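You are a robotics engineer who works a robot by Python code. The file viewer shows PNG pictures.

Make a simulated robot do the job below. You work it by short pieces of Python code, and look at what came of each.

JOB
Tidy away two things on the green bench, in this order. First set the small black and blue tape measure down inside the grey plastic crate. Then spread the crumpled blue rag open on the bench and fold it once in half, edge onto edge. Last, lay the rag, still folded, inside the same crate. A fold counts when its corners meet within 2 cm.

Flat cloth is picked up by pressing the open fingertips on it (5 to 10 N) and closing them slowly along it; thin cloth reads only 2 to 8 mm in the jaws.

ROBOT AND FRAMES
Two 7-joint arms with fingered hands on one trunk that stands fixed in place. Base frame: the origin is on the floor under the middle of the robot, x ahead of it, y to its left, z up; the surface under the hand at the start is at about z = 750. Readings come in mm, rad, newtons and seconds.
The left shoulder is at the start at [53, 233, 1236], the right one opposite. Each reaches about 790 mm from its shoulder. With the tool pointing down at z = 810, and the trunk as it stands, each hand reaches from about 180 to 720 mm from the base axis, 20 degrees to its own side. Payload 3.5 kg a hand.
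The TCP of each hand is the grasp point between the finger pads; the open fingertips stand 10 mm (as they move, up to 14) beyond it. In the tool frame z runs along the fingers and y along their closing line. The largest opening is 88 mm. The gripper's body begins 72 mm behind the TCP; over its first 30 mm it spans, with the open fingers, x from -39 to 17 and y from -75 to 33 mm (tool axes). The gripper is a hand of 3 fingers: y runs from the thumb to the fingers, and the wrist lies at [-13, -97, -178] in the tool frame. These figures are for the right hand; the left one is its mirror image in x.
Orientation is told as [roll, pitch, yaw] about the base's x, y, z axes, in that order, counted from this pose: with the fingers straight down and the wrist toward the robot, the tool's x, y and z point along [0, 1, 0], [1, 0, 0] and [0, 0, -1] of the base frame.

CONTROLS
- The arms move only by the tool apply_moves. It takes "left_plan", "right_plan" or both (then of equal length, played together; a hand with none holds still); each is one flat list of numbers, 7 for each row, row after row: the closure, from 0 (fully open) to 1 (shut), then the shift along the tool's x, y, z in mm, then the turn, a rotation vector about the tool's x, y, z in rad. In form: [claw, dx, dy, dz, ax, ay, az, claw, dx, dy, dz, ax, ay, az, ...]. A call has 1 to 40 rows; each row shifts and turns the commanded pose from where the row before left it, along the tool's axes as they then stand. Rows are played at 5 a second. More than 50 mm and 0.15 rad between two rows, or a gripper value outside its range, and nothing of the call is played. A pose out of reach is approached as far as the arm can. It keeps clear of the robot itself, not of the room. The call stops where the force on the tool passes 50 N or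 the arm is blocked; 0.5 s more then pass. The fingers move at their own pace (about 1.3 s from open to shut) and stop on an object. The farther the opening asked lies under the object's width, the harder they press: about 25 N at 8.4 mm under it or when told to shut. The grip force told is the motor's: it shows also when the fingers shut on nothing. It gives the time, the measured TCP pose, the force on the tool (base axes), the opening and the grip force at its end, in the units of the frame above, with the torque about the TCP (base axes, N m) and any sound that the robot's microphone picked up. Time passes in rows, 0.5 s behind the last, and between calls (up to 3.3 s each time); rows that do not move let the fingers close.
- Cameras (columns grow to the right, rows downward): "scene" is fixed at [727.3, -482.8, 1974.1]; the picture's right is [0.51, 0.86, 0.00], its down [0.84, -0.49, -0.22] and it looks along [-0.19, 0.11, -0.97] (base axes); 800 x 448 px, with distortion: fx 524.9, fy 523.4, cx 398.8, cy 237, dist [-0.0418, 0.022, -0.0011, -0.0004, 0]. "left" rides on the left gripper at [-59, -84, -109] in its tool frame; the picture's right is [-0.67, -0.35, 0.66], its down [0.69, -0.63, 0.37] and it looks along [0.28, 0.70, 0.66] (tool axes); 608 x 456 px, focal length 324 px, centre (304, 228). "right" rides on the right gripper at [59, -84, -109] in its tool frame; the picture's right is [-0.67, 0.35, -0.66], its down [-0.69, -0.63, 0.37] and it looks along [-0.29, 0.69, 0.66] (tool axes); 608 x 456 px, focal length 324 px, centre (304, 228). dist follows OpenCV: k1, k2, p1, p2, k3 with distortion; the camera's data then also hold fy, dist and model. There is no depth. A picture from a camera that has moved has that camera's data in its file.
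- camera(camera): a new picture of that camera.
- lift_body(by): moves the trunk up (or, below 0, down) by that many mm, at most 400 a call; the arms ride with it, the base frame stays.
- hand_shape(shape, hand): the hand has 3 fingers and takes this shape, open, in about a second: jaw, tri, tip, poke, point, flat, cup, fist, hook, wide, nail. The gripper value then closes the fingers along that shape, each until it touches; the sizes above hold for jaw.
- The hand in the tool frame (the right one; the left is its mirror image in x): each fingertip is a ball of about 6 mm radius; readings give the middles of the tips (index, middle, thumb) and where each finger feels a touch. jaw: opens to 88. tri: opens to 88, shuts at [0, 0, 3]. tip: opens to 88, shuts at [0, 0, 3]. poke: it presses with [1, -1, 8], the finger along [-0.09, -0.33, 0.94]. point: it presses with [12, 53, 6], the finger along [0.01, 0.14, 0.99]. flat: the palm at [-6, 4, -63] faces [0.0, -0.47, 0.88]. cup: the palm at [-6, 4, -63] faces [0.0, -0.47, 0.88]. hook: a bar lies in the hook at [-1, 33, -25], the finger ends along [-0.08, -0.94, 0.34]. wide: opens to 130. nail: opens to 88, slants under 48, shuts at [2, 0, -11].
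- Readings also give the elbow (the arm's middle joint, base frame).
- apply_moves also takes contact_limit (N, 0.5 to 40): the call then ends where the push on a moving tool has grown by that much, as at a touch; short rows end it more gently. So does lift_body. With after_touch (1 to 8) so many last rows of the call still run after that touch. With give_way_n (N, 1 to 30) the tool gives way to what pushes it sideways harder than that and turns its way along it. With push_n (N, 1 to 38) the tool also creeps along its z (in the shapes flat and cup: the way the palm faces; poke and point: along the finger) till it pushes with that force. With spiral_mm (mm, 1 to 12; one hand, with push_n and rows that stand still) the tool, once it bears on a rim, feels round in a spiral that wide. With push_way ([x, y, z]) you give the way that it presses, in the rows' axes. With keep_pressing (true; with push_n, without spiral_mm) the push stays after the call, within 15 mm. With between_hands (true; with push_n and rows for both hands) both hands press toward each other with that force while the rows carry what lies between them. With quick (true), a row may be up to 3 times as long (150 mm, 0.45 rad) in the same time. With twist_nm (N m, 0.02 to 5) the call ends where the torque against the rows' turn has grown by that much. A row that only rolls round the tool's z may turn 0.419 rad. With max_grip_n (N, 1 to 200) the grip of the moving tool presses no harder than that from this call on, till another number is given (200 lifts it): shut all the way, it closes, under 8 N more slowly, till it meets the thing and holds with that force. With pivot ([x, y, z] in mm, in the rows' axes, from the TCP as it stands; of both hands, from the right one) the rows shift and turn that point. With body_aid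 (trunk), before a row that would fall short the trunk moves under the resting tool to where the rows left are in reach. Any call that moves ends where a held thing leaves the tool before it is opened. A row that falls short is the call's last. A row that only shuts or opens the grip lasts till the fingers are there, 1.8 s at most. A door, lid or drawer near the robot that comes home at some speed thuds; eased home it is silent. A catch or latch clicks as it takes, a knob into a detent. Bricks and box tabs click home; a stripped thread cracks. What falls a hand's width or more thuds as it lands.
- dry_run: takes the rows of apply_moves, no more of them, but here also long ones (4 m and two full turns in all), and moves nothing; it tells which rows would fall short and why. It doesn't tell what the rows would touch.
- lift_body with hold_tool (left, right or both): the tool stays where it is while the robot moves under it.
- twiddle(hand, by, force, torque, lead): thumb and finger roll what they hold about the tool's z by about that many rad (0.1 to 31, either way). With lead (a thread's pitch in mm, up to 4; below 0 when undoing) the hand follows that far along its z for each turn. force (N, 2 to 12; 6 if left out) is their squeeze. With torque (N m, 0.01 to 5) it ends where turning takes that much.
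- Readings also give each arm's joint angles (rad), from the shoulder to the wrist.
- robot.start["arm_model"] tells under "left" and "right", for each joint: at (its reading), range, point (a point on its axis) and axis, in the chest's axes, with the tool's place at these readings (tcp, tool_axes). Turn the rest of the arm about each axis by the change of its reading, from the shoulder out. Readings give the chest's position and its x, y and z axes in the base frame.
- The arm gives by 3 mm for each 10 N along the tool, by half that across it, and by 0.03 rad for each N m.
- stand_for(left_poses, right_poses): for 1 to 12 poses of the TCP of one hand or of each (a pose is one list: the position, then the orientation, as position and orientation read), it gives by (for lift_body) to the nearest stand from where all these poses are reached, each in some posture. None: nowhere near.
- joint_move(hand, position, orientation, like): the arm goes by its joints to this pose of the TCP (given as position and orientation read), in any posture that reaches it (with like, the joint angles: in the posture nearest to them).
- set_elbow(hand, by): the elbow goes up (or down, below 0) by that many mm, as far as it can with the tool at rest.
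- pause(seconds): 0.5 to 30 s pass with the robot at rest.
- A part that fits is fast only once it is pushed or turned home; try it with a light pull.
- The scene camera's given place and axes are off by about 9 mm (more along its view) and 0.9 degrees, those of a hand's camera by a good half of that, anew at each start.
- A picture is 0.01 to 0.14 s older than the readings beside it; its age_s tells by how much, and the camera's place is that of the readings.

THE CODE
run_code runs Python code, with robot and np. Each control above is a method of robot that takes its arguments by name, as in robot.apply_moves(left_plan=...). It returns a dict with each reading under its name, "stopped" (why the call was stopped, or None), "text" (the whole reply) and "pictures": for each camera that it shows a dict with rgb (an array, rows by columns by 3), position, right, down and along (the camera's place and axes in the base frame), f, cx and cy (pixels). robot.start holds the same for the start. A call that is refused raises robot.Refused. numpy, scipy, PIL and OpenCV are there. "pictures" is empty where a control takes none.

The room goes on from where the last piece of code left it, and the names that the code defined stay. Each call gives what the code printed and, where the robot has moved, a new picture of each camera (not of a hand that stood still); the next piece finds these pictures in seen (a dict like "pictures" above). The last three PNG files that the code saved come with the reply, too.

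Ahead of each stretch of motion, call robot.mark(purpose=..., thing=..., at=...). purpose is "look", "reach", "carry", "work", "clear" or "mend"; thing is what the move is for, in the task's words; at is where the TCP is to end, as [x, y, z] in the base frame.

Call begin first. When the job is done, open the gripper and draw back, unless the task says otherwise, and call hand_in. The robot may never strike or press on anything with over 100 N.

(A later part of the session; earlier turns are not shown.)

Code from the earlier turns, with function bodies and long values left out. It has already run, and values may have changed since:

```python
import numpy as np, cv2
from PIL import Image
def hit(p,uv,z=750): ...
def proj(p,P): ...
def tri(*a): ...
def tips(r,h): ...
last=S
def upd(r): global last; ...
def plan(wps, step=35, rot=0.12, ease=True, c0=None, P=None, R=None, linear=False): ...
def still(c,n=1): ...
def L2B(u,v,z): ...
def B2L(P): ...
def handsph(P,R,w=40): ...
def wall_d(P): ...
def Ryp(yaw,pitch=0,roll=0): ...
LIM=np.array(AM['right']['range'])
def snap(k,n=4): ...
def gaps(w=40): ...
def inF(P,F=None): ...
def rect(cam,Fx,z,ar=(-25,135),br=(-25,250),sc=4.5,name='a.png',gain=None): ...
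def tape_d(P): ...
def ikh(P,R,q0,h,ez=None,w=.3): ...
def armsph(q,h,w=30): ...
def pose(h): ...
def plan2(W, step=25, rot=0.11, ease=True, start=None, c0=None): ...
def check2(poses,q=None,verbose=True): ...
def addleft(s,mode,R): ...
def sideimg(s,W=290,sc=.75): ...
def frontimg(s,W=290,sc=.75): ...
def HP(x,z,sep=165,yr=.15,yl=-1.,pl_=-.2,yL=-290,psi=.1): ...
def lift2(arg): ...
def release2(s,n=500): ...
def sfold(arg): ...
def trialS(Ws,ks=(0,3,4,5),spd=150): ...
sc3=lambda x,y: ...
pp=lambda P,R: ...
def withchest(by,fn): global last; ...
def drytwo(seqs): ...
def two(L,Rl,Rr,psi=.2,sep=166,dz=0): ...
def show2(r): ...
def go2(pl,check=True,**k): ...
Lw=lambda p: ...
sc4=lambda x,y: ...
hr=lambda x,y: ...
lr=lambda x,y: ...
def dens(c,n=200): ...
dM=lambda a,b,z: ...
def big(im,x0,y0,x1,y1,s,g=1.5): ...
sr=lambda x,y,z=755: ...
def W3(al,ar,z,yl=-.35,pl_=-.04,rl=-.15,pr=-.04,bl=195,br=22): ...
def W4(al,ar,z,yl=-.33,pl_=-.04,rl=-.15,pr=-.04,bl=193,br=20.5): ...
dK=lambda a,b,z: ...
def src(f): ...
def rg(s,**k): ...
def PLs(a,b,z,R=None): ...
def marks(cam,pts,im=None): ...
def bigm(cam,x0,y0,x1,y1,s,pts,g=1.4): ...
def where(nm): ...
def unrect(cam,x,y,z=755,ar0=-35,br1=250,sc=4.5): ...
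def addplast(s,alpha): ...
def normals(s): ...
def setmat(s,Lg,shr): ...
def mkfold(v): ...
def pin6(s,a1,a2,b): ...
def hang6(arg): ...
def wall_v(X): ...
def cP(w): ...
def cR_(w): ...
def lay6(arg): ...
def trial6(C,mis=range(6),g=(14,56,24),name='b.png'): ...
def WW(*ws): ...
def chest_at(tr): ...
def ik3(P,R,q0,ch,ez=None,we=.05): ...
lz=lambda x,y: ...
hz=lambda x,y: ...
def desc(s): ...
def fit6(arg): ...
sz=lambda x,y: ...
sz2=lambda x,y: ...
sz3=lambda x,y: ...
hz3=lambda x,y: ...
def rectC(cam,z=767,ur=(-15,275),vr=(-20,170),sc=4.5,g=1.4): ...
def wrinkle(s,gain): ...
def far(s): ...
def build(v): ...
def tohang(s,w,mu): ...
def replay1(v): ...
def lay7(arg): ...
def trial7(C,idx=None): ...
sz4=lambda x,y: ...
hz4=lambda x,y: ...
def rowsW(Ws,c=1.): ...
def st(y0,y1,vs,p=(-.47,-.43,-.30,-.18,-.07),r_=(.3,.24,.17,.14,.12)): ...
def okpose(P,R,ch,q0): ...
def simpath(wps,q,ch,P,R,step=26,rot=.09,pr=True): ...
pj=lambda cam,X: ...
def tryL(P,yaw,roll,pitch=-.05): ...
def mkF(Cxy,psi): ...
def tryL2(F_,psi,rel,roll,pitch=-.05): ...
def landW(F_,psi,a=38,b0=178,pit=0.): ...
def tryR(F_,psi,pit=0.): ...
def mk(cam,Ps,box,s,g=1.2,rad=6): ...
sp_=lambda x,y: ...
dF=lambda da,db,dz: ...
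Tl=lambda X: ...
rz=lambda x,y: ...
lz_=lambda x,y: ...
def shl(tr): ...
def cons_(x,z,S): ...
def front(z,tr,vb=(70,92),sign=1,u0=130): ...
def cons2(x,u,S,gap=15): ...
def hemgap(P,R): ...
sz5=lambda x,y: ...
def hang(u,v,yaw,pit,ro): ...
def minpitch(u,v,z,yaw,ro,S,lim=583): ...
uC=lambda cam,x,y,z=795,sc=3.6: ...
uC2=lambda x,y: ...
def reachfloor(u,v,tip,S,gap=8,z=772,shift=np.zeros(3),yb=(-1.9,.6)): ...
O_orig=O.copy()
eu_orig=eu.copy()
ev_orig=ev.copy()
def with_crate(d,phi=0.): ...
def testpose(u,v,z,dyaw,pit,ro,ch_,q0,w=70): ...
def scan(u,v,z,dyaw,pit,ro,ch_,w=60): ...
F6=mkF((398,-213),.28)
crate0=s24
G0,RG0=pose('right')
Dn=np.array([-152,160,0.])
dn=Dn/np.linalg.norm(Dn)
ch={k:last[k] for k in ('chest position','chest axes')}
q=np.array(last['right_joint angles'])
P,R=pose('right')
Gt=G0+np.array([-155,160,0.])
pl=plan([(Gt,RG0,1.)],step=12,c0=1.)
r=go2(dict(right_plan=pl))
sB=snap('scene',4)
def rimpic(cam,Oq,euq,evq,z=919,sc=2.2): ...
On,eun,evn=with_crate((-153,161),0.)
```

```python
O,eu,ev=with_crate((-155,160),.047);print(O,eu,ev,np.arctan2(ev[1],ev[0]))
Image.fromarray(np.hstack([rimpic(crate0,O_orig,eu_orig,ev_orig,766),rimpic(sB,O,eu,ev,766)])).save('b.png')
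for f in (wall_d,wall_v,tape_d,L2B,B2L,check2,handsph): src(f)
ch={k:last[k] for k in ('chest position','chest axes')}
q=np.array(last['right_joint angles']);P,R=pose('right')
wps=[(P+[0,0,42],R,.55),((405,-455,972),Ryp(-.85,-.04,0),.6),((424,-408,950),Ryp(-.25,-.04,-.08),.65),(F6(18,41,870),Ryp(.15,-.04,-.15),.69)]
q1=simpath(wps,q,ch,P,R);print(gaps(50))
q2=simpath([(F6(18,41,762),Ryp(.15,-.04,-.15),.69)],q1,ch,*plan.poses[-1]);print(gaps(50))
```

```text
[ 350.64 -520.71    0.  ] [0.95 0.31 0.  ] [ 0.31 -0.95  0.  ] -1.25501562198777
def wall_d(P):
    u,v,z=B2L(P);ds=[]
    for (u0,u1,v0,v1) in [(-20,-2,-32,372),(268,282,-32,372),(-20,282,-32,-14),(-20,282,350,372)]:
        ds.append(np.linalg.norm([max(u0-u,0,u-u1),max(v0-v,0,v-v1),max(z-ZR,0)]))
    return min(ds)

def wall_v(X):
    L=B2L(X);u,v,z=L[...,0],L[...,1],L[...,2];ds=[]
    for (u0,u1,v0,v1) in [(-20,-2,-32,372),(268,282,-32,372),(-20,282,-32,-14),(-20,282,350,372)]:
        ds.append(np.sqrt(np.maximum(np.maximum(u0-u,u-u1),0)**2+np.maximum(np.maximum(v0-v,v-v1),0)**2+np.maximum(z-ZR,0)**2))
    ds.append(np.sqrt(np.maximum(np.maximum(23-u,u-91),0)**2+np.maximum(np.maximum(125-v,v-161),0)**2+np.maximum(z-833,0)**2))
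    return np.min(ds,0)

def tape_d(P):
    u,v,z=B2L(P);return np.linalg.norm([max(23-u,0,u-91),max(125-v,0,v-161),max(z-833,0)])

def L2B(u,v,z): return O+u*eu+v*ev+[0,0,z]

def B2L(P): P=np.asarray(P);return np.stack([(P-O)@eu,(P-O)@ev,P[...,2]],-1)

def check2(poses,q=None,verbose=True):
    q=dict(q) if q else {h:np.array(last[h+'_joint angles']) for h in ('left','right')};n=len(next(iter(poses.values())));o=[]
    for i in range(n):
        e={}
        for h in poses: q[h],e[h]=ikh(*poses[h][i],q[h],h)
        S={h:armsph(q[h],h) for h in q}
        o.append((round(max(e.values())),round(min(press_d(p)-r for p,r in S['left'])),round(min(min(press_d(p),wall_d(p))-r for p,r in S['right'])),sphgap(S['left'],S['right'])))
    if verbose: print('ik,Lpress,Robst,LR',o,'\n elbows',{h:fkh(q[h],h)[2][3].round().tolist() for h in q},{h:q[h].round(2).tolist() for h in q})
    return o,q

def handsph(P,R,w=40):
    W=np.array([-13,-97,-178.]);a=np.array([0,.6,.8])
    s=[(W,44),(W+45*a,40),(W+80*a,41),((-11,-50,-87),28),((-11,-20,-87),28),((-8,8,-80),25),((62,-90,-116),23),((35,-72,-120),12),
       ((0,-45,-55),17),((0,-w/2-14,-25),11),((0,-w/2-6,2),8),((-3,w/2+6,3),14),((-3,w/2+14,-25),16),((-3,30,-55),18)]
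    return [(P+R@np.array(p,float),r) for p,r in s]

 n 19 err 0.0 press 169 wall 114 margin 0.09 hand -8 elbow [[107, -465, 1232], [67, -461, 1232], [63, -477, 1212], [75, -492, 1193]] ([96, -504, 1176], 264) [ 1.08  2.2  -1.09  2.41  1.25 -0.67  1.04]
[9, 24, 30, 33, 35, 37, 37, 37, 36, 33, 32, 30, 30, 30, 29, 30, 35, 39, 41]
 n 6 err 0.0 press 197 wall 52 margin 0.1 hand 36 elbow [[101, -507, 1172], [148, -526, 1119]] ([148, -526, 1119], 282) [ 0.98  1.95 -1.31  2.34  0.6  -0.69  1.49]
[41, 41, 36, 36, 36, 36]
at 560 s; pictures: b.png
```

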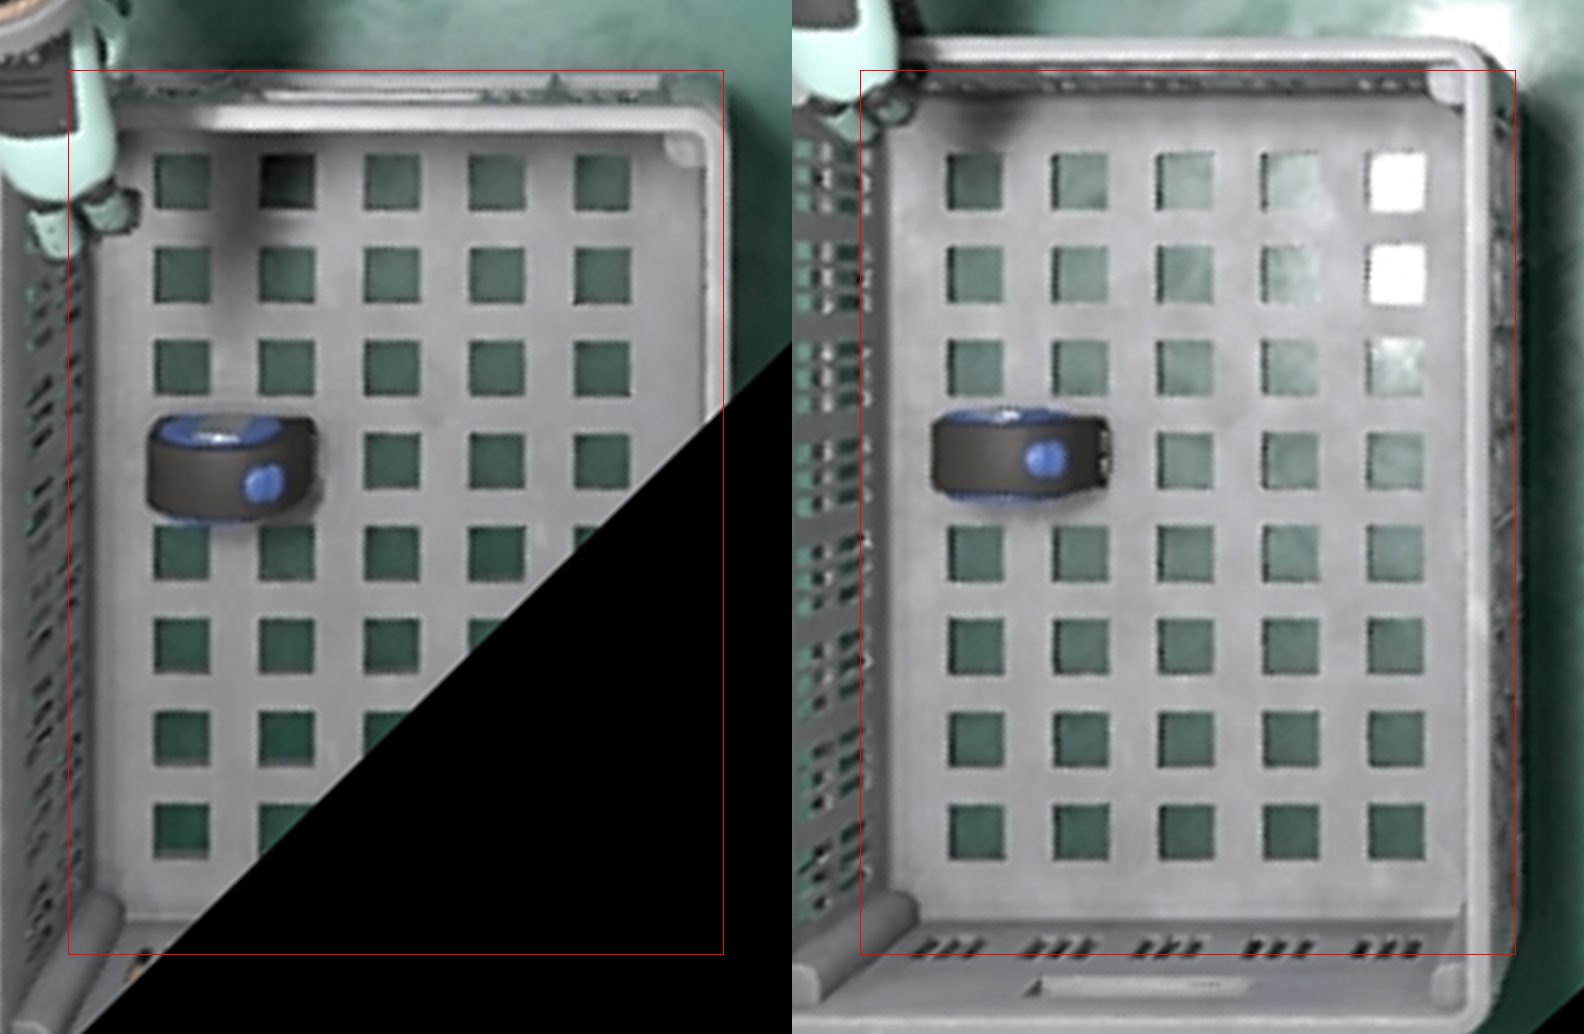

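```python
robot.mark(purpose='clear',thing='grey plastic crate',at=[392.,-484.,953.])
r=robot.apply_moves(right_plan=still(1-46/130));upd(r);show2(r)
P,R=pose('right');PL,RL=pose('left')
cR=1-46/130
W=[dict(right=(P+[2,0,42],R,cR),left=((490,62,1028),Ryp(-.29,-.075,0),0.)),
   dict(right=((432,-474,972),Ryp(-.9,-.04,0),cR),left=((440,-20,1025),Ryp(-.42,-.06,0),0.)),
   dict(right=((462,-446,965),Ryp(-.45,-.04,-.04),cR),left=((382,-110,1005),Ryp(-.45,-.05,-.05),0.)),
   dict(right=((465,-418,935),Ryp(-.08,-.04,-.1),cR),left=((362,-170,950),Ryp(-.42,-.04,-.1),0.)),
   dict(right=(F6(2,37,875),Ryp(.15,-.04,-.15),cR),left=((356,-235,868),Ryp(-.36,-.04,-.15),0.))]
pl=plan2(W,step=26,rot=.1)
o,qq=check2(plan2.poses)
print(len(pl['left_plan'])//7,robot.dry_run(**pl)['text'][:400])
simpath([w['right'] for w in W],np.array(last['right_joint angles']),ch,P,R);print(gaps(50))
```

```text
t 562.4 stopped None
  left P [519.2, 110.6, 1029.9] o [-0.001, -0.085, -0.2] F [0.4, 0.4, -0.9] w 85.2 g 0.0 elbow [326.9, 419.7, 1160.7] q [2.06, 1.24, -1.21, 2.12, 1.86, -1.66, 1.71]
  right P [389.0, -483.8, 912.1] o [0.003, -0.045, -1.303] F [0.0, -0.4, -0.8] w 45.7 g 0.1 elbow [108.8, -467.7, 1225.5] q [0.62, 2.35, -0.57, 2.32, 1.78, -1.47, 2.49]
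ik,Lpress,Robst,LR [(0, 200, -2, 362), (0, 190, 13, 340), (0, 171, 23, 319), (0, 151, 30, 298), (0, 130, 35, 278), (0, 111, 38, 258), (0, 92, 39, 238), (0, 76, 38, 217), (0, 65, 36, 195), (0, 58, 34, 173), (0, 54, 31, 153), (0, 54, 28, 136), (0, 57, 22, 120), (0, 62, 15, 104), (0, 65, 10, 90), (0, 67, 11, 80), (0, 69, 18, 73), (0, 72, 26, 70), (0, 77, 34, 72), (0, 79, 38, 70)] 
 elbows {'left': [379.0, 93.0, 1117.0], 'right': [109.0, -504.0, 1175.0]} {'left': [2.19, 0.08, -1.48, 1.74, 1.5, -1.57, 2.43], 'right': [0.98, 2.16, -0.96, 2.35, 1.31, -0.68, 1.01]}
20 every row is in reach
left fingertips at the last pose, as now bent (base frame): [[400.0, -256.0, 867.0], [406.0, -243.0, 864.0], [310.0, -217.0, 865.0]]
right fingertips at the last pose, as now bent (base frame): [[475.0, -384.0, 871.0], [478.0, -399.0, 874.0], [418.0, -398.0, 871.0]]
 n 19 err 0.0 press 168 wall 116 margin 0.15 hand -7 elbow [[105, -463, 1233], [89, -474, 1220], [98, -493, 1195], [102, -500, 1183]] ([109, -506, 1174], 278) [ 0.99  2.16 -0.96  2.36  1.31 -0.69  1.02]
[9, 25, 32, 37, 41, 43, 43, 41, 39, 36, 32, 30, 25, 19, 11, 7, 14, 29, 36]
at 562 s; pictures: scene, right
```

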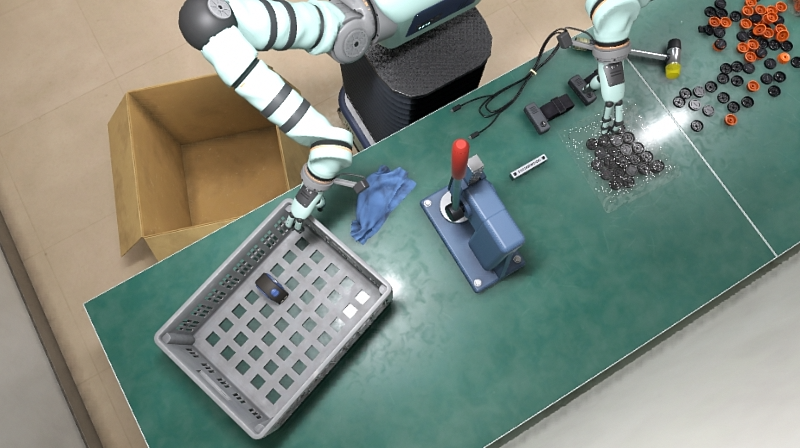

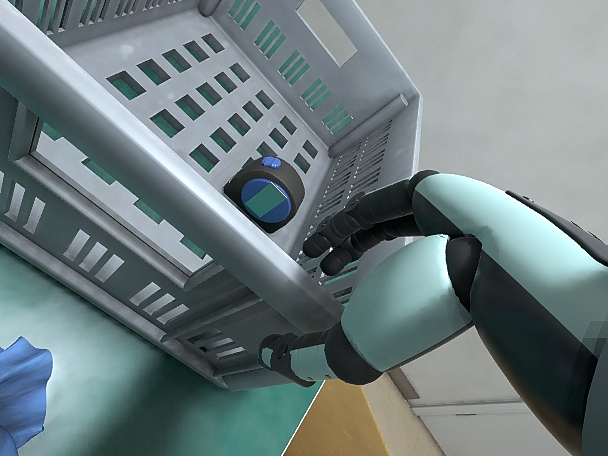

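```python
W[2]['right']=((456,-440,972),Ryp(-.45,-.04,-.04),cR)
W[3]['right']=((455,-406,946),Ryp(-.08,-.04,-.1),cR)
W[4]['right']=(F6(6,41,885),Ryp(.12,-.04,-.15),cR)
simpath([w['right'] for w in W],np.array(last['right_joint angles']),ch,P,R);g_=gaps(50);print(g_)
pl=plan2(W,step=26,rot=.1)
o,qq=check2(plan2.poses)
if min(g_[1:])>18:
    robot.mark(purpose='mend',thing='blue rag',at=[356.,-235.,868.])
    r=go2(pl)
```

```text
n 19 err 0.0 press 168 wall 128 margin 0.13 hand -7 elbow [[105, -463, 1233], [90, -474, 1220], [94, -490, 1199], [93, -497, 1189]] ([103, -503, 1178], 271) [ 1.02  2.19 -0.96  2.38  1.35 -0.73  1.05]
[9, 25, 32, 37, 41, 43, 43, 41, 40, 38, 37, 37, 35, 30, 27, 25, 26, 35, 40]
ik,Lpress,Robst,LR [(0, 200, -2, 362), (0, 190, 13, 340), (0, 171, 23, 319), (0, 151, 30, 298), (0, 130, 35, 278), (0, 111, 38, 258), (0, 92, 39, 238), (0, 76, 38, 217), (0, 65, 37, 195), (0, 58, 37, 173), (0, 54, 37, 153), (0, 54, 36, 136), (0, 57, 33, 119), (0, 62, 29, 103), (0, 65, 28, 90), (0, 67, 28, 79), (0, 69, 30, 72), (0, 72, 35, 69), (0, 77, 40, 72), (0, 79, 42, 68)] 
 elbows {'left': [379.0, 93.0, 1117.0], 'right': [103.0, -501.0, 1179.0]} {'left': [2.19, 0.08, -1.48, 1.74, 1.5, -1.57, 2.43], 'right': [1.01, 2.19, -0.96, 2.38, 1.35, -0.72, 1.04]}
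t 566.8 stopped None
  left P [356.1, -234.7, 867.2] o [-0.147, -0.038, -0.365] F [-0.3, -0.4, 0.3] w 85.2 g 0.1 elbow [379.9, 94.3, 1111.4] q [2.17, 0.09, -1.46, 1.76, 1.5, -1.6, 2.44]
  right P [442.1, -391.1, 883.0] o [-0.148, -0.035, 0.116] F [0.0, -1.0, 0.3] w 45.7 g 0.0 elbow [103.0, -504.1, 1178.4] q [1.02, 2.18, -0.96, 2.39, 1.35, -0.75, 1.06]
at 567 s; pictures: scene, right, left
```

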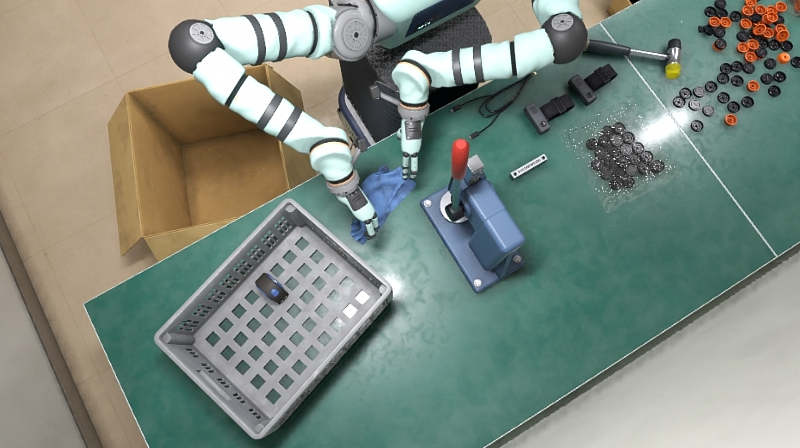

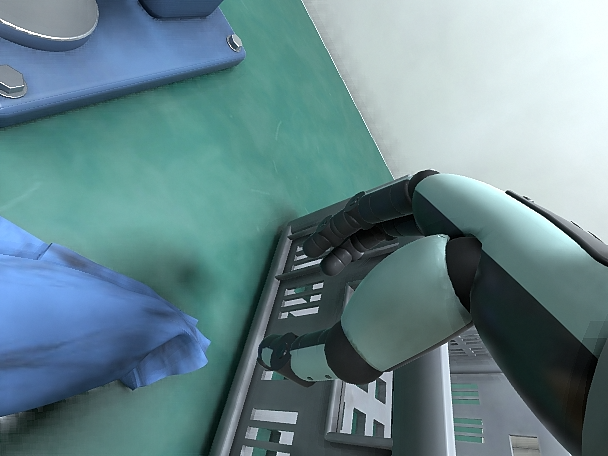

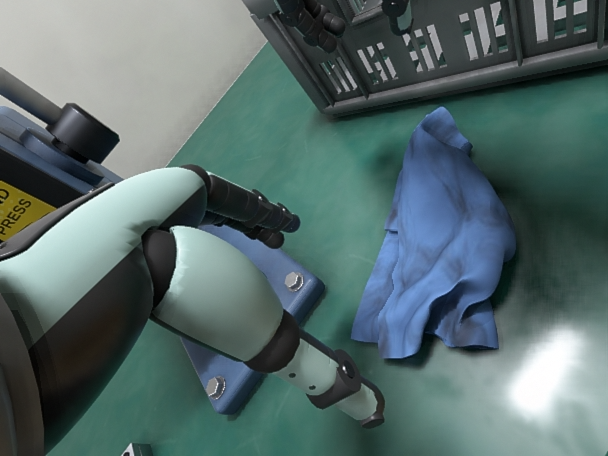

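```python
lB=snap('left',4);rB=snap('right',4);sC=snap('scene',3)
src(big);src(hit);src(tri);src(inF)
x=big(lB['rgb'],335,180,535,380,5,1.25)
(x if isinstance(x,Image.Image) else Image.fromarray(x)).save('l.png')
rect(lB,F6,755,ar=(-40,150),br=(-30,270),sc=4,name='a.png')
x=big(rB['rgb'],0,200,240,440,4,1.1)
(x if isinstance(x,Image.Image) else Image.fromarray(x)).save('r.png')
```

```text
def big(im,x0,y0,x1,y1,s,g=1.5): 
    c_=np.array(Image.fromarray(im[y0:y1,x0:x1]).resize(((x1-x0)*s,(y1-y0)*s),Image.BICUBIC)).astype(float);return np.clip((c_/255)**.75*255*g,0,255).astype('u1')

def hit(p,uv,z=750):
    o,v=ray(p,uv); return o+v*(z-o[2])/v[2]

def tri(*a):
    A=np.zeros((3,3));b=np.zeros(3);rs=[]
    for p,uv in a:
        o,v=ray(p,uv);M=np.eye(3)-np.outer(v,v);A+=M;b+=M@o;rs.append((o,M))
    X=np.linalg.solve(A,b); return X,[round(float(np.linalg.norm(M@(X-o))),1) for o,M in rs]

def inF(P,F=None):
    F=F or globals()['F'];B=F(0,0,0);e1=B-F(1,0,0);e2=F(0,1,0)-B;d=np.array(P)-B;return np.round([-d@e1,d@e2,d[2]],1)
at 567 s; pictures: l.png, a.png, r.png
```

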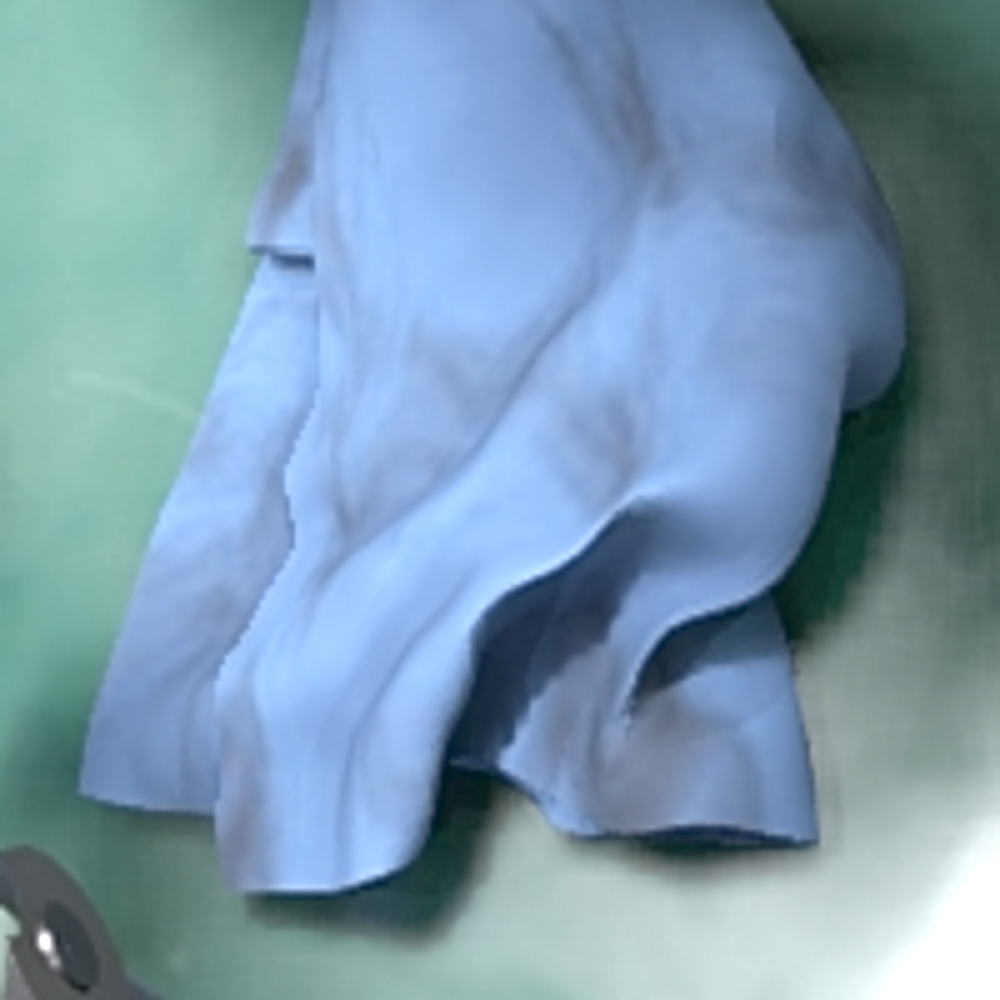

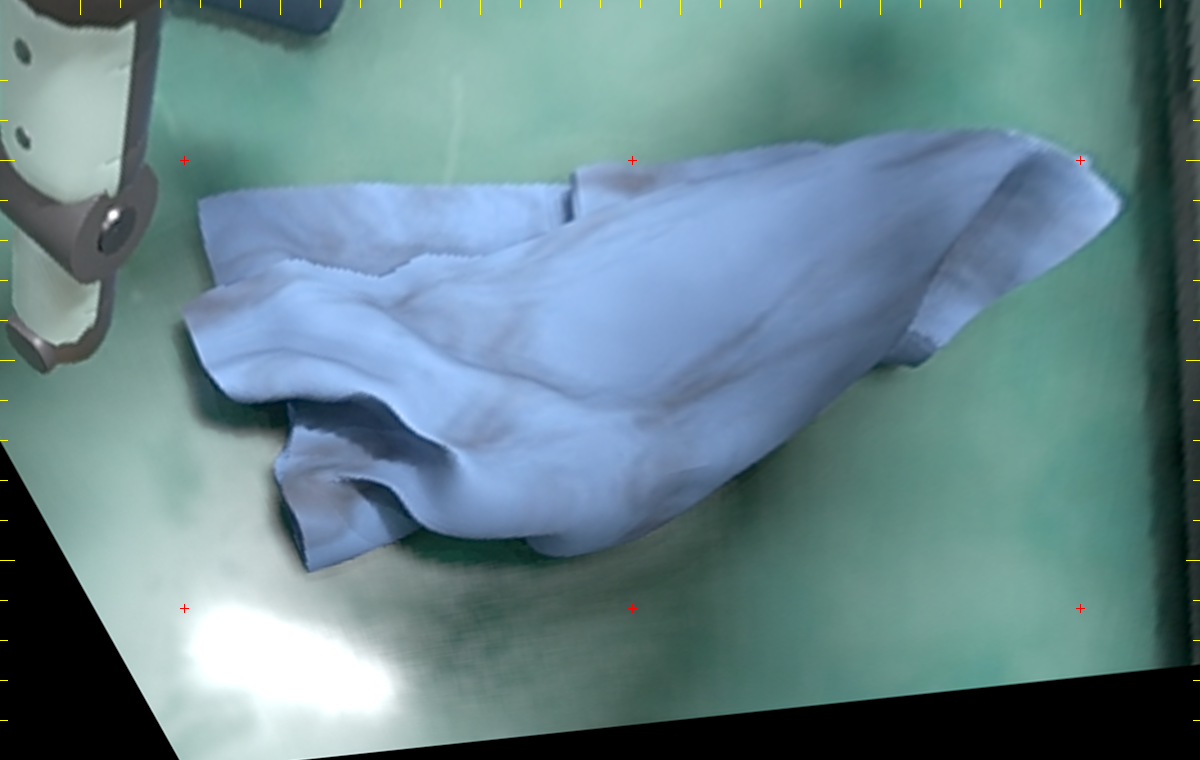

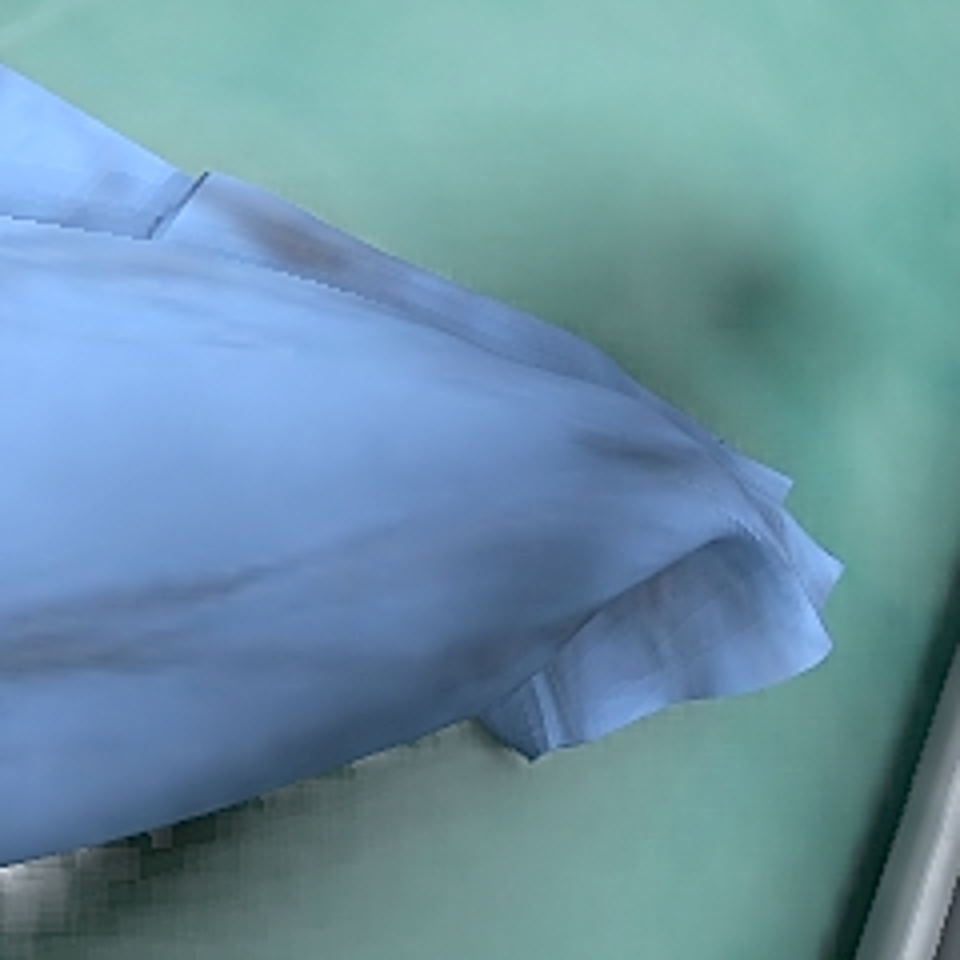

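```python
src(ikh);src(armsph);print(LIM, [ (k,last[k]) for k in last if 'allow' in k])
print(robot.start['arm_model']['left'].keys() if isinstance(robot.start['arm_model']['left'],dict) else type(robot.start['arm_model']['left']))
PL,RL=pose('left')
for yaw in (-.35,-.1,.1,.3,.5):
  for ro in (-.3,-.15,0):
    T=F6(60,200,763);pl=plan2([dict(left=(T+[0,0,40],Ryp(yaw,-.03,ro),.4)),dict(left=(T,Ryp(yaw,-.03,ro),.4))])
    o,qq=check2(plan2.poses,verbose=False)
    t=robot.dry_run(**pl)['text']
    print(yaw,ro,o[-1],min(x[3] for x in o),qq['left'].round(2),'OK' if 'every row' in t else t[:140].replace('\n',' '))
```

```text
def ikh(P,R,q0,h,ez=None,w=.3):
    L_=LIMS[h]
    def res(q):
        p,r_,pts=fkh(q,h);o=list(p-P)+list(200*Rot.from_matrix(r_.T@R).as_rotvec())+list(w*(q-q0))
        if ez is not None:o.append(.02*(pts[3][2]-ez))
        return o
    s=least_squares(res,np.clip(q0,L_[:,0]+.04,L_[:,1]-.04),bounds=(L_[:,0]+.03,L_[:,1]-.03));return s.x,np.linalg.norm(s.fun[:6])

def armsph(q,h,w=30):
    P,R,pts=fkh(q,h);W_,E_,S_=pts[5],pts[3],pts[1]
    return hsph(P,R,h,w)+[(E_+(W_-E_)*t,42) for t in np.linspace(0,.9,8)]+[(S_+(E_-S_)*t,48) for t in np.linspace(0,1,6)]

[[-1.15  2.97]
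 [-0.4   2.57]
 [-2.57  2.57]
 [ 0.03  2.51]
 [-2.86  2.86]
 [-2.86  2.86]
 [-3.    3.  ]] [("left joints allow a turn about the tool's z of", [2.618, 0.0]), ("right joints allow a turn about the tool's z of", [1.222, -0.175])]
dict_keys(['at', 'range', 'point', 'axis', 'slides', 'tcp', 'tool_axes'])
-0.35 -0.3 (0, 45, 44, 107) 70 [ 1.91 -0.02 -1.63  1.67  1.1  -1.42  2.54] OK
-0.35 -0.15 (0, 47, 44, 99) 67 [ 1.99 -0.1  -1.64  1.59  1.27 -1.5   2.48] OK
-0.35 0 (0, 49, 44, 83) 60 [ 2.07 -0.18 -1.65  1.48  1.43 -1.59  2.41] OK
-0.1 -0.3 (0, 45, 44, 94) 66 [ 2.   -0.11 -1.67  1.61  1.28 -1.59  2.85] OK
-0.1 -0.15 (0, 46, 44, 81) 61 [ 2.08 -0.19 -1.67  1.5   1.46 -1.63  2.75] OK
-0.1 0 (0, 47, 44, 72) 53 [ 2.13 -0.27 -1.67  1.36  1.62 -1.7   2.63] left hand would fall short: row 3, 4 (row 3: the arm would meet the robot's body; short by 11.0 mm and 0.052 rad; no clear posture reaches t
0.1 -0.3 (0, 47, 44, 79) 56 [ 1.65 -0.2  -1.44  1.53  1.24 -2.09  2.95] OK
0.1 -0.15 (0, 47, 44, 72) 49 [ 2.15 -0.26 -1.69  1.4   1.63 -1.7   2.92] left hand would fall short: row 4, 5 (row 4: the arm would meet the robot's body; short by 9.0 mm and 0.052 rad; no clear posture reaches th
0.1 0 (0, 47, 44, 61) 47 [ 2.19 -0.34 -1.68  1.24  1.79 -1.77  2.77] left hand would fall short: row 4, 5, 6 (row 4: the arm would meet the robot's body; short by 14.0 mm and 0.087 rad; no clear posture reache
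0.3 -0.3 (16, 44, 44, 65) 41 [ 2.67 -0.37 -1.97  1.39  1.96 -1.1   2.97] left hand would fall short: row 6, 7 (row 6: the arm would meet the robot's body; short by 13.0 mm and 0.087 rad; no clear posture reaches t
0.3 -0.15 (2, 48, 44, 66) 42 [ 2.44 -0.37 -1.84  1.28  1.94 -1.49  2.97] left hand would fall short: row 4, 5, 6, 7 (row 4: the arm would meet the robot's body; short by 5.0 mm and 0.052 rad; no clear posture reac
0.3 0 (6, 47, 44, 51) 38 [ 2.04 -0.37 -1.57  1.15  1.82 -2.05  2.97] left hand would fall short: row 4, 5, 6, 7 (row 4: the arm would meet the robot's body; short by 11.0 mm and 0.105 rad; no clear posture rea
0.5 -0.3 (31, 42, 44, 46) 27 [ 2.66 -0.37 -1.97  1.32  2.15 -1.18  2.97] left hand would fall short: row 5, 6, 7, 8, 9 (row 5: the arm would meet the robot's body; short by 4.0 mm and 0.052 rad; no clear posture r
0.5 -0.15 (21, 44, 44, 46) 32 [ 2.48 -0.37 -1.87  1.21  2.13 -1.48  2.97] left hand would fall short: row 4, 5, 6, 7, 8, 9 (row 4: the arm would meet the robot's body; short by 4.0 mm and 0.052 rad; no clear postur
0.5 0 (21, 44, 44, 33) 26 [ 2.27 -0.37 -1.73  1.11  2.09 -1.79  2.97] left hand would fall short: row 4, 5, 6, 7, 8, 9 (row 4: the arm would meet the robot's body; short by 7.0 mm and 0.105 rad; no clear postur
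at 567 s; pictures: scene
```

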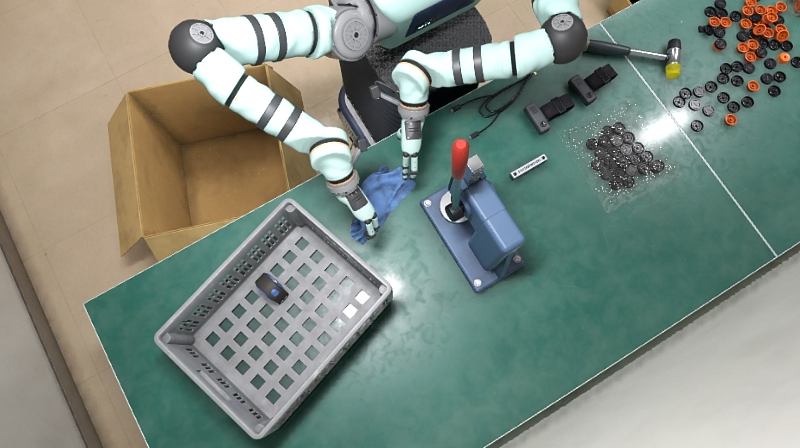

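```python
Rl=Ryp(-.1,-.06,-.19);w0=36;c0_=1-w0/88
th=np.array([0,-(w0/2+6),3.]);mi=np.array([9,w0/2+6,4.])
T=F6(89,189,758)-Rl@th;print(T,inF(T+Rl@mi,F6),inF(T+Rl@np.array([-5,w0/2+6,3.]),F6))
pl=plan2([dict(left=(T+[0,0,52],Rl,c0_))],step=20,rot=.08,c0=dict(left=0.))
o,qq=check2(plan2.poses)
plan2([dict(left=(T+[0,0,52],Rl,c0_)),dict(left=(T,Rl,c0_)),dict(left=(T+Rl@[0,18,0],Rl,c0_))]);
print(robot.dry_run(**plan2([dict(left=(T+[0,0,52],Rl,c0_)),dict(left=(T-[0,0,3],Rl,c0_)),dict(left=(T+Rl@[0,18,3],Rl,c0_))]))['text'][:200])
r=go2(pl);print(r['left_fingertips'],[inF(t,F6) for t in tips(r,'left')])
lC=snap('left',4)
Image.fromarray(big(lC['rgb'],250,130,608,456,3,1.25)).save('l.png')
```

```text
[ 345.86 -273.04  762.38] [ 41.1 179.2 758.2] [ 46.4 166.7 761.8]
ik,Lpress,Robst,LR [(0, 81, 44, 67), (0, 74, 44, 61), (0, 69, 44, 57), (0, 67, 44, 53), (0, 67, 44, 51)] 
 elbows {'left': [346.0, 33.0, 1080.0], 'right': [102.0, -504.0, 1179.0]} {'left': [2.16, -0.17, -1.56, 1.49, 1.51, -1.68, 2.74], 'right': [1.02, 2.18, -0.96, 2.39, 1.35, -0.75, 1.06]}
left hand would fall short: row 3 (row 3: the arm would meet the robot's body; short by 11.0 mm and 0.052 rad; no clear posture reaches the last pose from here; it does with the tool turned by [-0.262
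left hand would fall short: row 5 (row 5: the arm would meet the robot's body; short by 8.0 mm and 0.035 rad; no clear posture reaches the last pose from here; it does with the tool turned by [-0.262, 0.017, -0.017] rad about the base axes; with body_aid the robot looks for a place from which the rows are in reach)
left fingertips at the last pose, as now bent (base frame): [[394.0, -283.0, 816.0], [396.0, -268.0, 812.0], [297.0, -268.0, 811.0]]
Traceback (most recent call last):
  File "code380", line 8, in <module>
    r=go2(pl);print(r['left_fingertips'],[inF(t,F6) for t in tips(r,'left')])
  File "code201", line 7, in go2
    if 'every row is in reach' not in t: print(t); raise RuntimeError('not in reach')
                                                   ^^^^^^^^^^^^^^^^^^^^^^^^^^^^^^^^^^
RuntimeError: not in reach
at 567 s; pictures: scene
```

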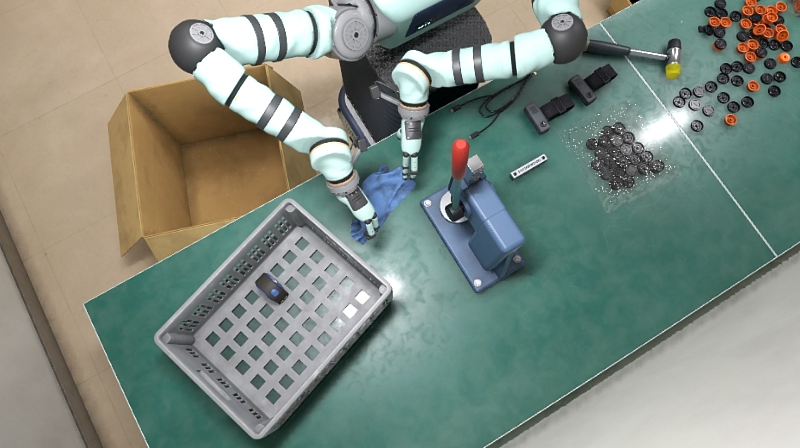

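```python
def stroke_pose(tab,yaw,ro,w,dz=.8):
    th=np.array([0,-(w/2+6),3.]);mi=np.array([9,w/2+6,4.])
    from scipy.optimize import brentq
    pit=brentq(lambda p:((Ryp(yaw,p,ro)@(mi-th))[2]-dz),-.5,.5)
    R_=Ryp(yaw,pit,ro);T=F6(tab[0],tab[1],758)-R_@th
    return T,R_,pit,inF(T+R_@mi,F6)
for yaw in (-.25,-.15,-.05):
  for ro in (-.25,-.33,-.42):
    T,R_,pit,m=stroke_pose((89,190),yaw,ro,36)
    T2,R2,pit2,m2=stroke_pose((89,190),yaw,ro,70)
    pl=plan2([dict(left=(T+[0,0,52],R_,c0_)),dict(left=(T-[0,0,3],R_,c0_)),dict(left=(T2-[0,0,3],R2,c0_))]);o,qq=check2(plan2.poses,verbose=False)
    t=robot.dry_run(**pl)['text']
    print(yaw,ro,round(pit,2),round(pit2,2),m,m2,o[-1],qq['left'].round(2),'OK' if 'every row' in t else t[:100].replace('\n',' '))
```

```text
-0.25 -0.25 -0.08 -0.05 [ 43.2 173.  758.8] [ 13.9 155.8 758.8] (0, 42, 44, 86) [ 1.98 -0.15 -1.65  1.47  1.21 -1.44  2.56] OK
-0.25 -0.33 -0.1 -0.06 [ 43.3 172.7 758.8] [ 14.  155.6 758.8] (0, 39, 44, 90) [ 1.94 -0.11 -1.65  1.52  1.11 -1.41  2.62] OK
-0.25 -0.42 -0.11 -0.07 [ 43.5 172.4 758.8] [ 14.2 155.2 758.8] (0, 36, 44, 93) [ 1.89 -0.07 -1.66  1.57  0.99 -1.37  2.68] OK
-0.15 -0.25 -0.08 -0.05 [ 41.7 177.7 758.8] [ 10.9 163.5 758.8] (0, 38, 44, 85) [ 2.01 -0.18 -1.66  1.45  1.28 -1.51  2.68] OK
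-0.15 -0.33 -0.1 -0.06 [ 41.8 177.4 758.8] [ 11.  163.2 758.8] (0, 37, 44, 88) [ 1.98 -0.14 -1.67  1.51  1.18 -1.48  2.74] OK
-0.15 -0.42 -0.11 -0.07 [ 41.9 177.  758.8] [ 11.1 162.9 758.8] (0, 35, 44, 91) [ 1.93 -0.1  -1.68  1.57  1.06 -1.46  2.81] OK
-0.05 -0.25 -0.08 -0.05 [ 40.8 182.4 758.8] [  8.6 171.4 758.8] (0, 35, 44, 83) [ 2.05 -0.2  -1.68  1.43  1.36 -1.57  2.79] OK
-0.05 -0.33 -0.1 -0.06 [ 40.8 182.1 758.8] [  8.7 171.1 758.8] (0, 34, 44, 86) [ 2.01 -0.17 -1.69  1.49  1.26 -1.55  2.86] OK
-0.05 -0.42 -0.11 -0.07 [ 40.9 181.8 758.8] [  8.8 170.8 758.8] (0, 33, 44, 89) [ 1.86 -0.12 -1.63  1.56  1.1  -1.62  2.89] OK
at 567 s; pictures: scene
```

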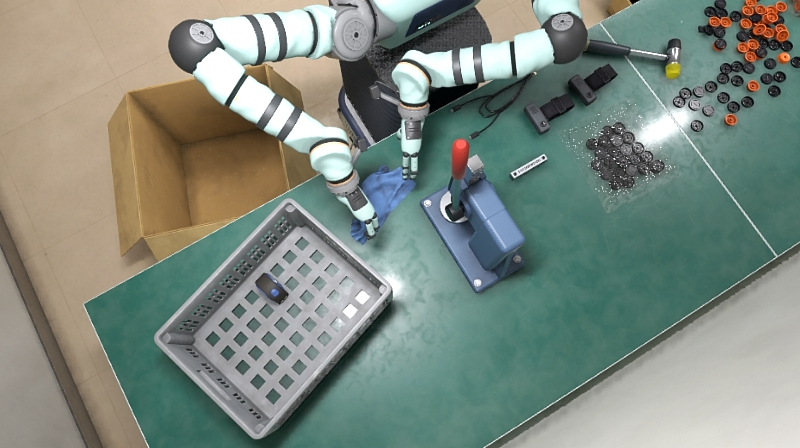

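```python
T,Rl,pit,m=stroke_pose((89,190),-.07,-.33,36)
pl=plan2([dict(left=(T+[0,0,48],Rl,c0_))],step=20,rot=.08,c0=dict(left=0.))
r=go2(pl);print(r['left_fingertips'],[inF(t,F6) for t in tips(r,'left')])
lC=snap('left',4)
Image.fromarray(big(lC['rgb'],250,130,608,456,3,1.25)).save('l.png')
rect(lC,F6,755,ar=(-40,150),br=(-30,270),sc=4,name='a.png');
```

```text
t 568.4 stopped None
  left P [346.1, -269.7, 811.4] o [-0.334, -0.094, -0.064] F [0.4, 0.2, 0.2] w 41.6 g 0.2 elbow [365.1, 61.7, 1009.2] q [1.86, -0.14, -1.44, 1.61, 1.26, -1.92, 2.84]
  right P [441.9, -389.2, 883.1] o [-0.149, -0.035, 0.116] F [0.7, -0.3, 0.5] w 45.7 g 0.0 elbow [103.0, -504.1, 1178.4] q [1.02, 2.18, -0.96, 2.39, 1.35, -0.75, 1.06]
[[-5.0, 25.0, 4.3], [10.6, 25.0, 3.5], [-0.1, -29.3, 3.4]] [array([ 44. , 169.6, 811.3]), array([ 38.5, 183.6, 807. ]), array([ 93.1, 192.5, 805.5])]
at 568 s; pictures: scene, left, l.png, a.png
```

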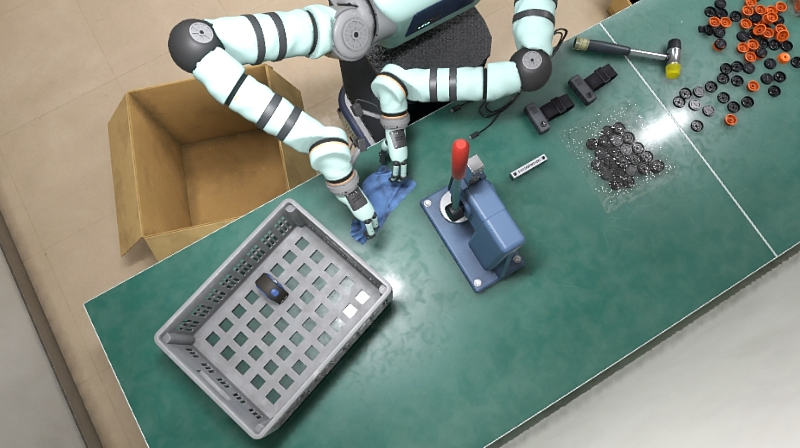

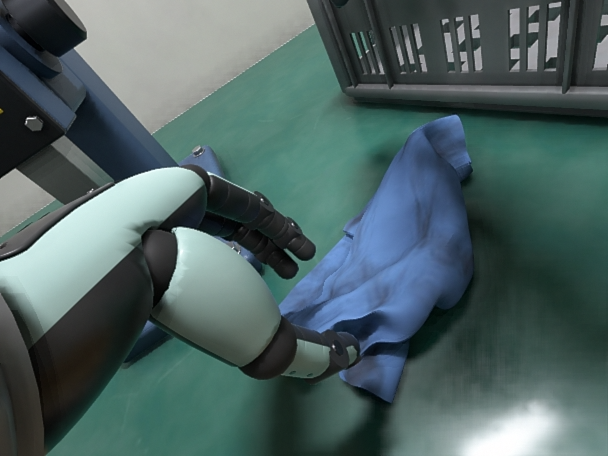

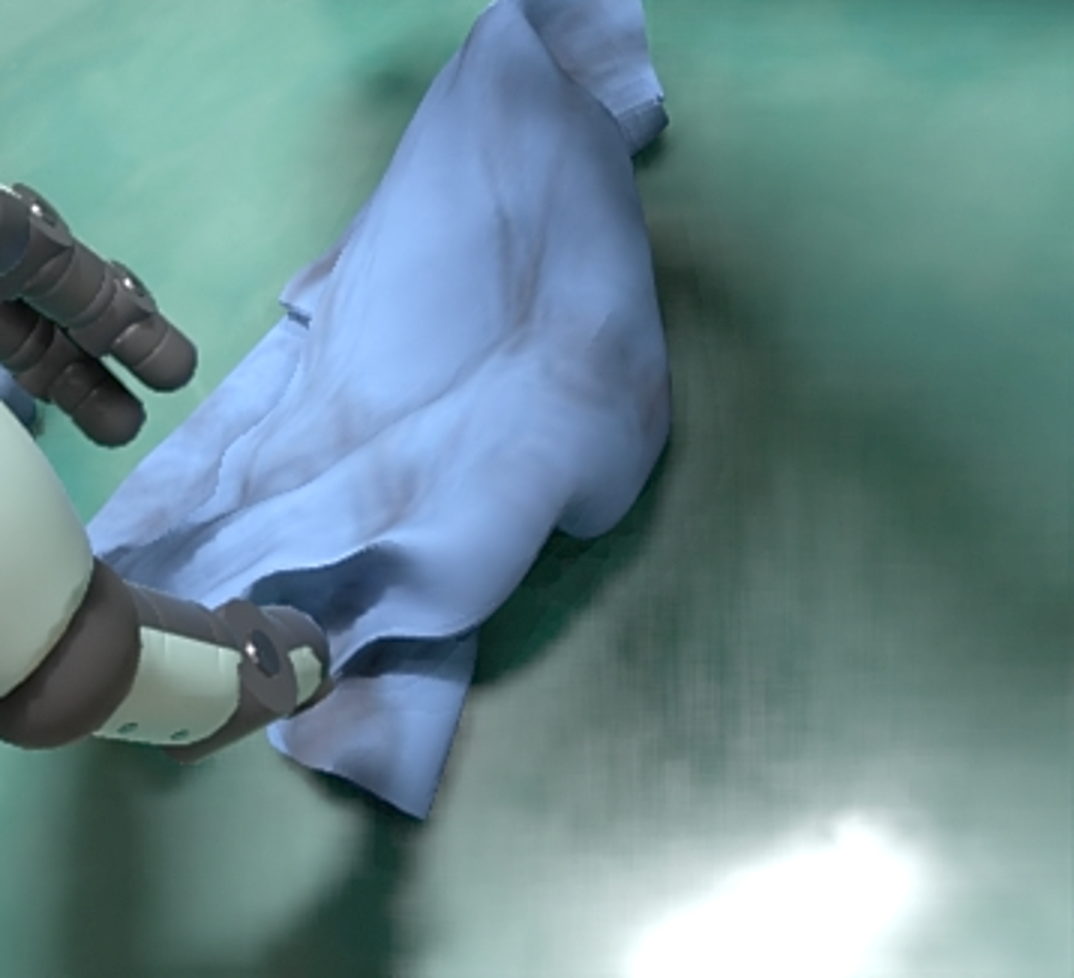

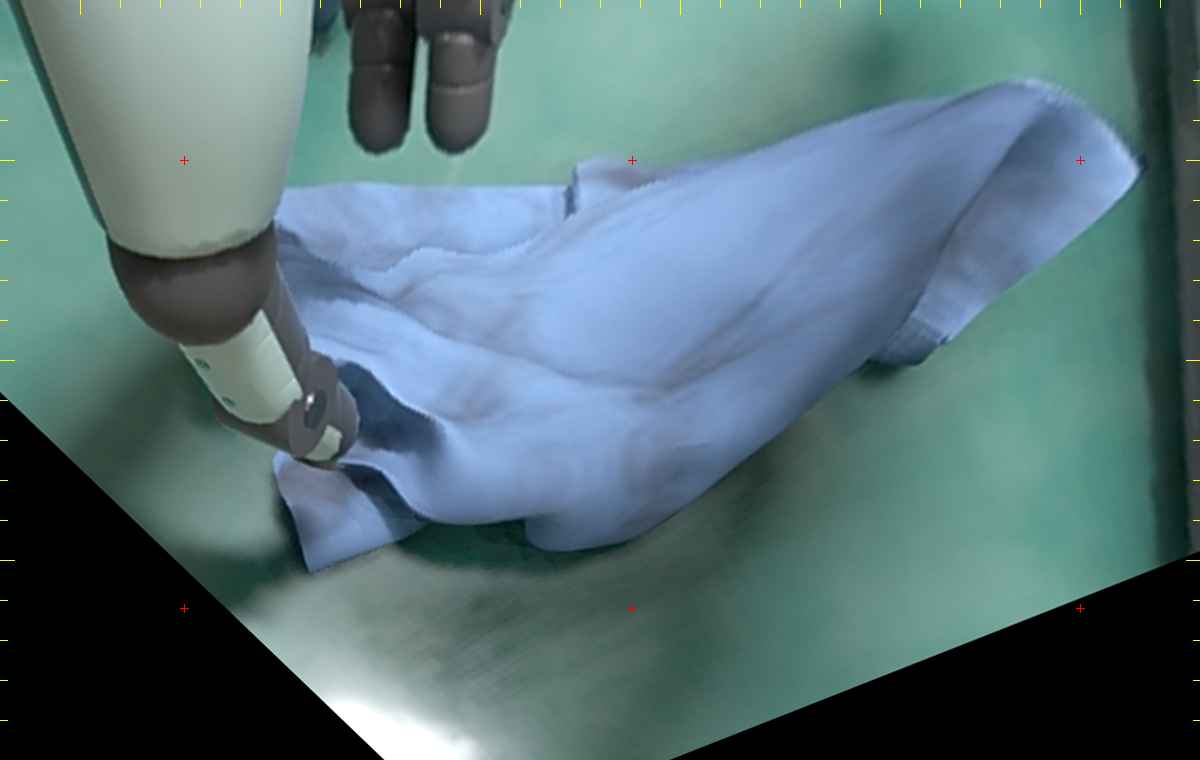

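```python
r=robot.camera(camera='left');print(r.get('left_width'),r.get('left_fingertips'))
if 'left_fingertips' in r: upd(r)
tp=tips(last,'left');print([inF(t,F6) for t in tp])
print(tri((lB,(498.6,348.6)),(lC,(250+425/3,130+818/3)))); 
for nm,a,b in [('cc',(818,843),(425,818)),('rid2',(645,495),(380,545)),('step',(250,245),(282,303)),('hol',(632,705),(330,680))]:
    X,e=tri((lB,(335+a[0]/5,180+a[1]/5)),(lC,(250+b[0]/3,130+b[1]/3)));print(nm,inF(X,F6),e)
```

```text
None None
[array([ 44. , 169.6, 811.3]), array([ 38.5, 183.6, 807. ]), array([ 93.1, 192.5, 805.5])]
(array([ 308.03, -271.57,  752.74]), [0.3, 0.3])
cc [102.6 192.6 752.7] [0.3, 0.3]
rid2 [ 85.4 167.8 789.5] [0.2, 0.2]
step [  3.6 126.6 755.2] [0.0, 0.0]
hol [ 85.3 187.6 772.8] [0.1, 0.1]
at 568 s; pictures: none, as the robot has not moved
```

```python
P,R=pose('left')
Tt=T+(F6(90,188.5,0)-F6(89,190,0))
pl=plan2([dict(left=(Tt+[0,0,12],Rl,c0_))],step=12)
pl2=plan2([dict(left=(Tt-[0,0,7],Rl,c0_))],step=3,start=dict(left=(Tt+[0,0,12],Rl)),ease=False)
r=go2(dict(left_plan=pl['left_plan']+pl2['left_plan']),contact_limit=3);print(r['left_fingertips'],r['left_touch'] if 'left_touch' in r else None,[inF(t,F6) for t in tips(r,'left')])
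lD=snap('left',3)
Image.fromarray(big(lD['rgb'],200,130,558,456,3,1.25)).save('l.png')
```

```text
t 571.6 stopped stopped in row 11 (left hand): the force on the tool changed by as much as was asked; the commanded pose now lies on the row's line, as far along as the tool got
  left P [345.4, -273.8, 765.3] o [-0.325, -0.093, -0.069] F [-0.6, 0.0, 1.2] w 34.0 g 0.1 elbow [354.1, 55.0, 972.5] q [1.77, -0.19, -1.52, 1.54, 1.15, -1.86, 2.82]
  right P [442.0, -389.3, 882.8] o [-0.147, -0.035, 0.116] F [-0.6, -0.3, 0.0] w 45.7 g 0.1 elbow [99.5, -504.5, 1179.1] q [1.03, 2.19, -0.95, 2.39, 1.37, -0.74, 1.05]
[[-5.5, 24.6, 4.1], [8.7, 22.7, 3.2], [0.0, -24.0, 3.0]] None [array([ 46.4, 165.5, 765.5]), array([ 43.1, 179. , 761.6]), array([ 89.9, 187.3, 760.2])]
at 572 s; pictures: scene, left, l.png
```

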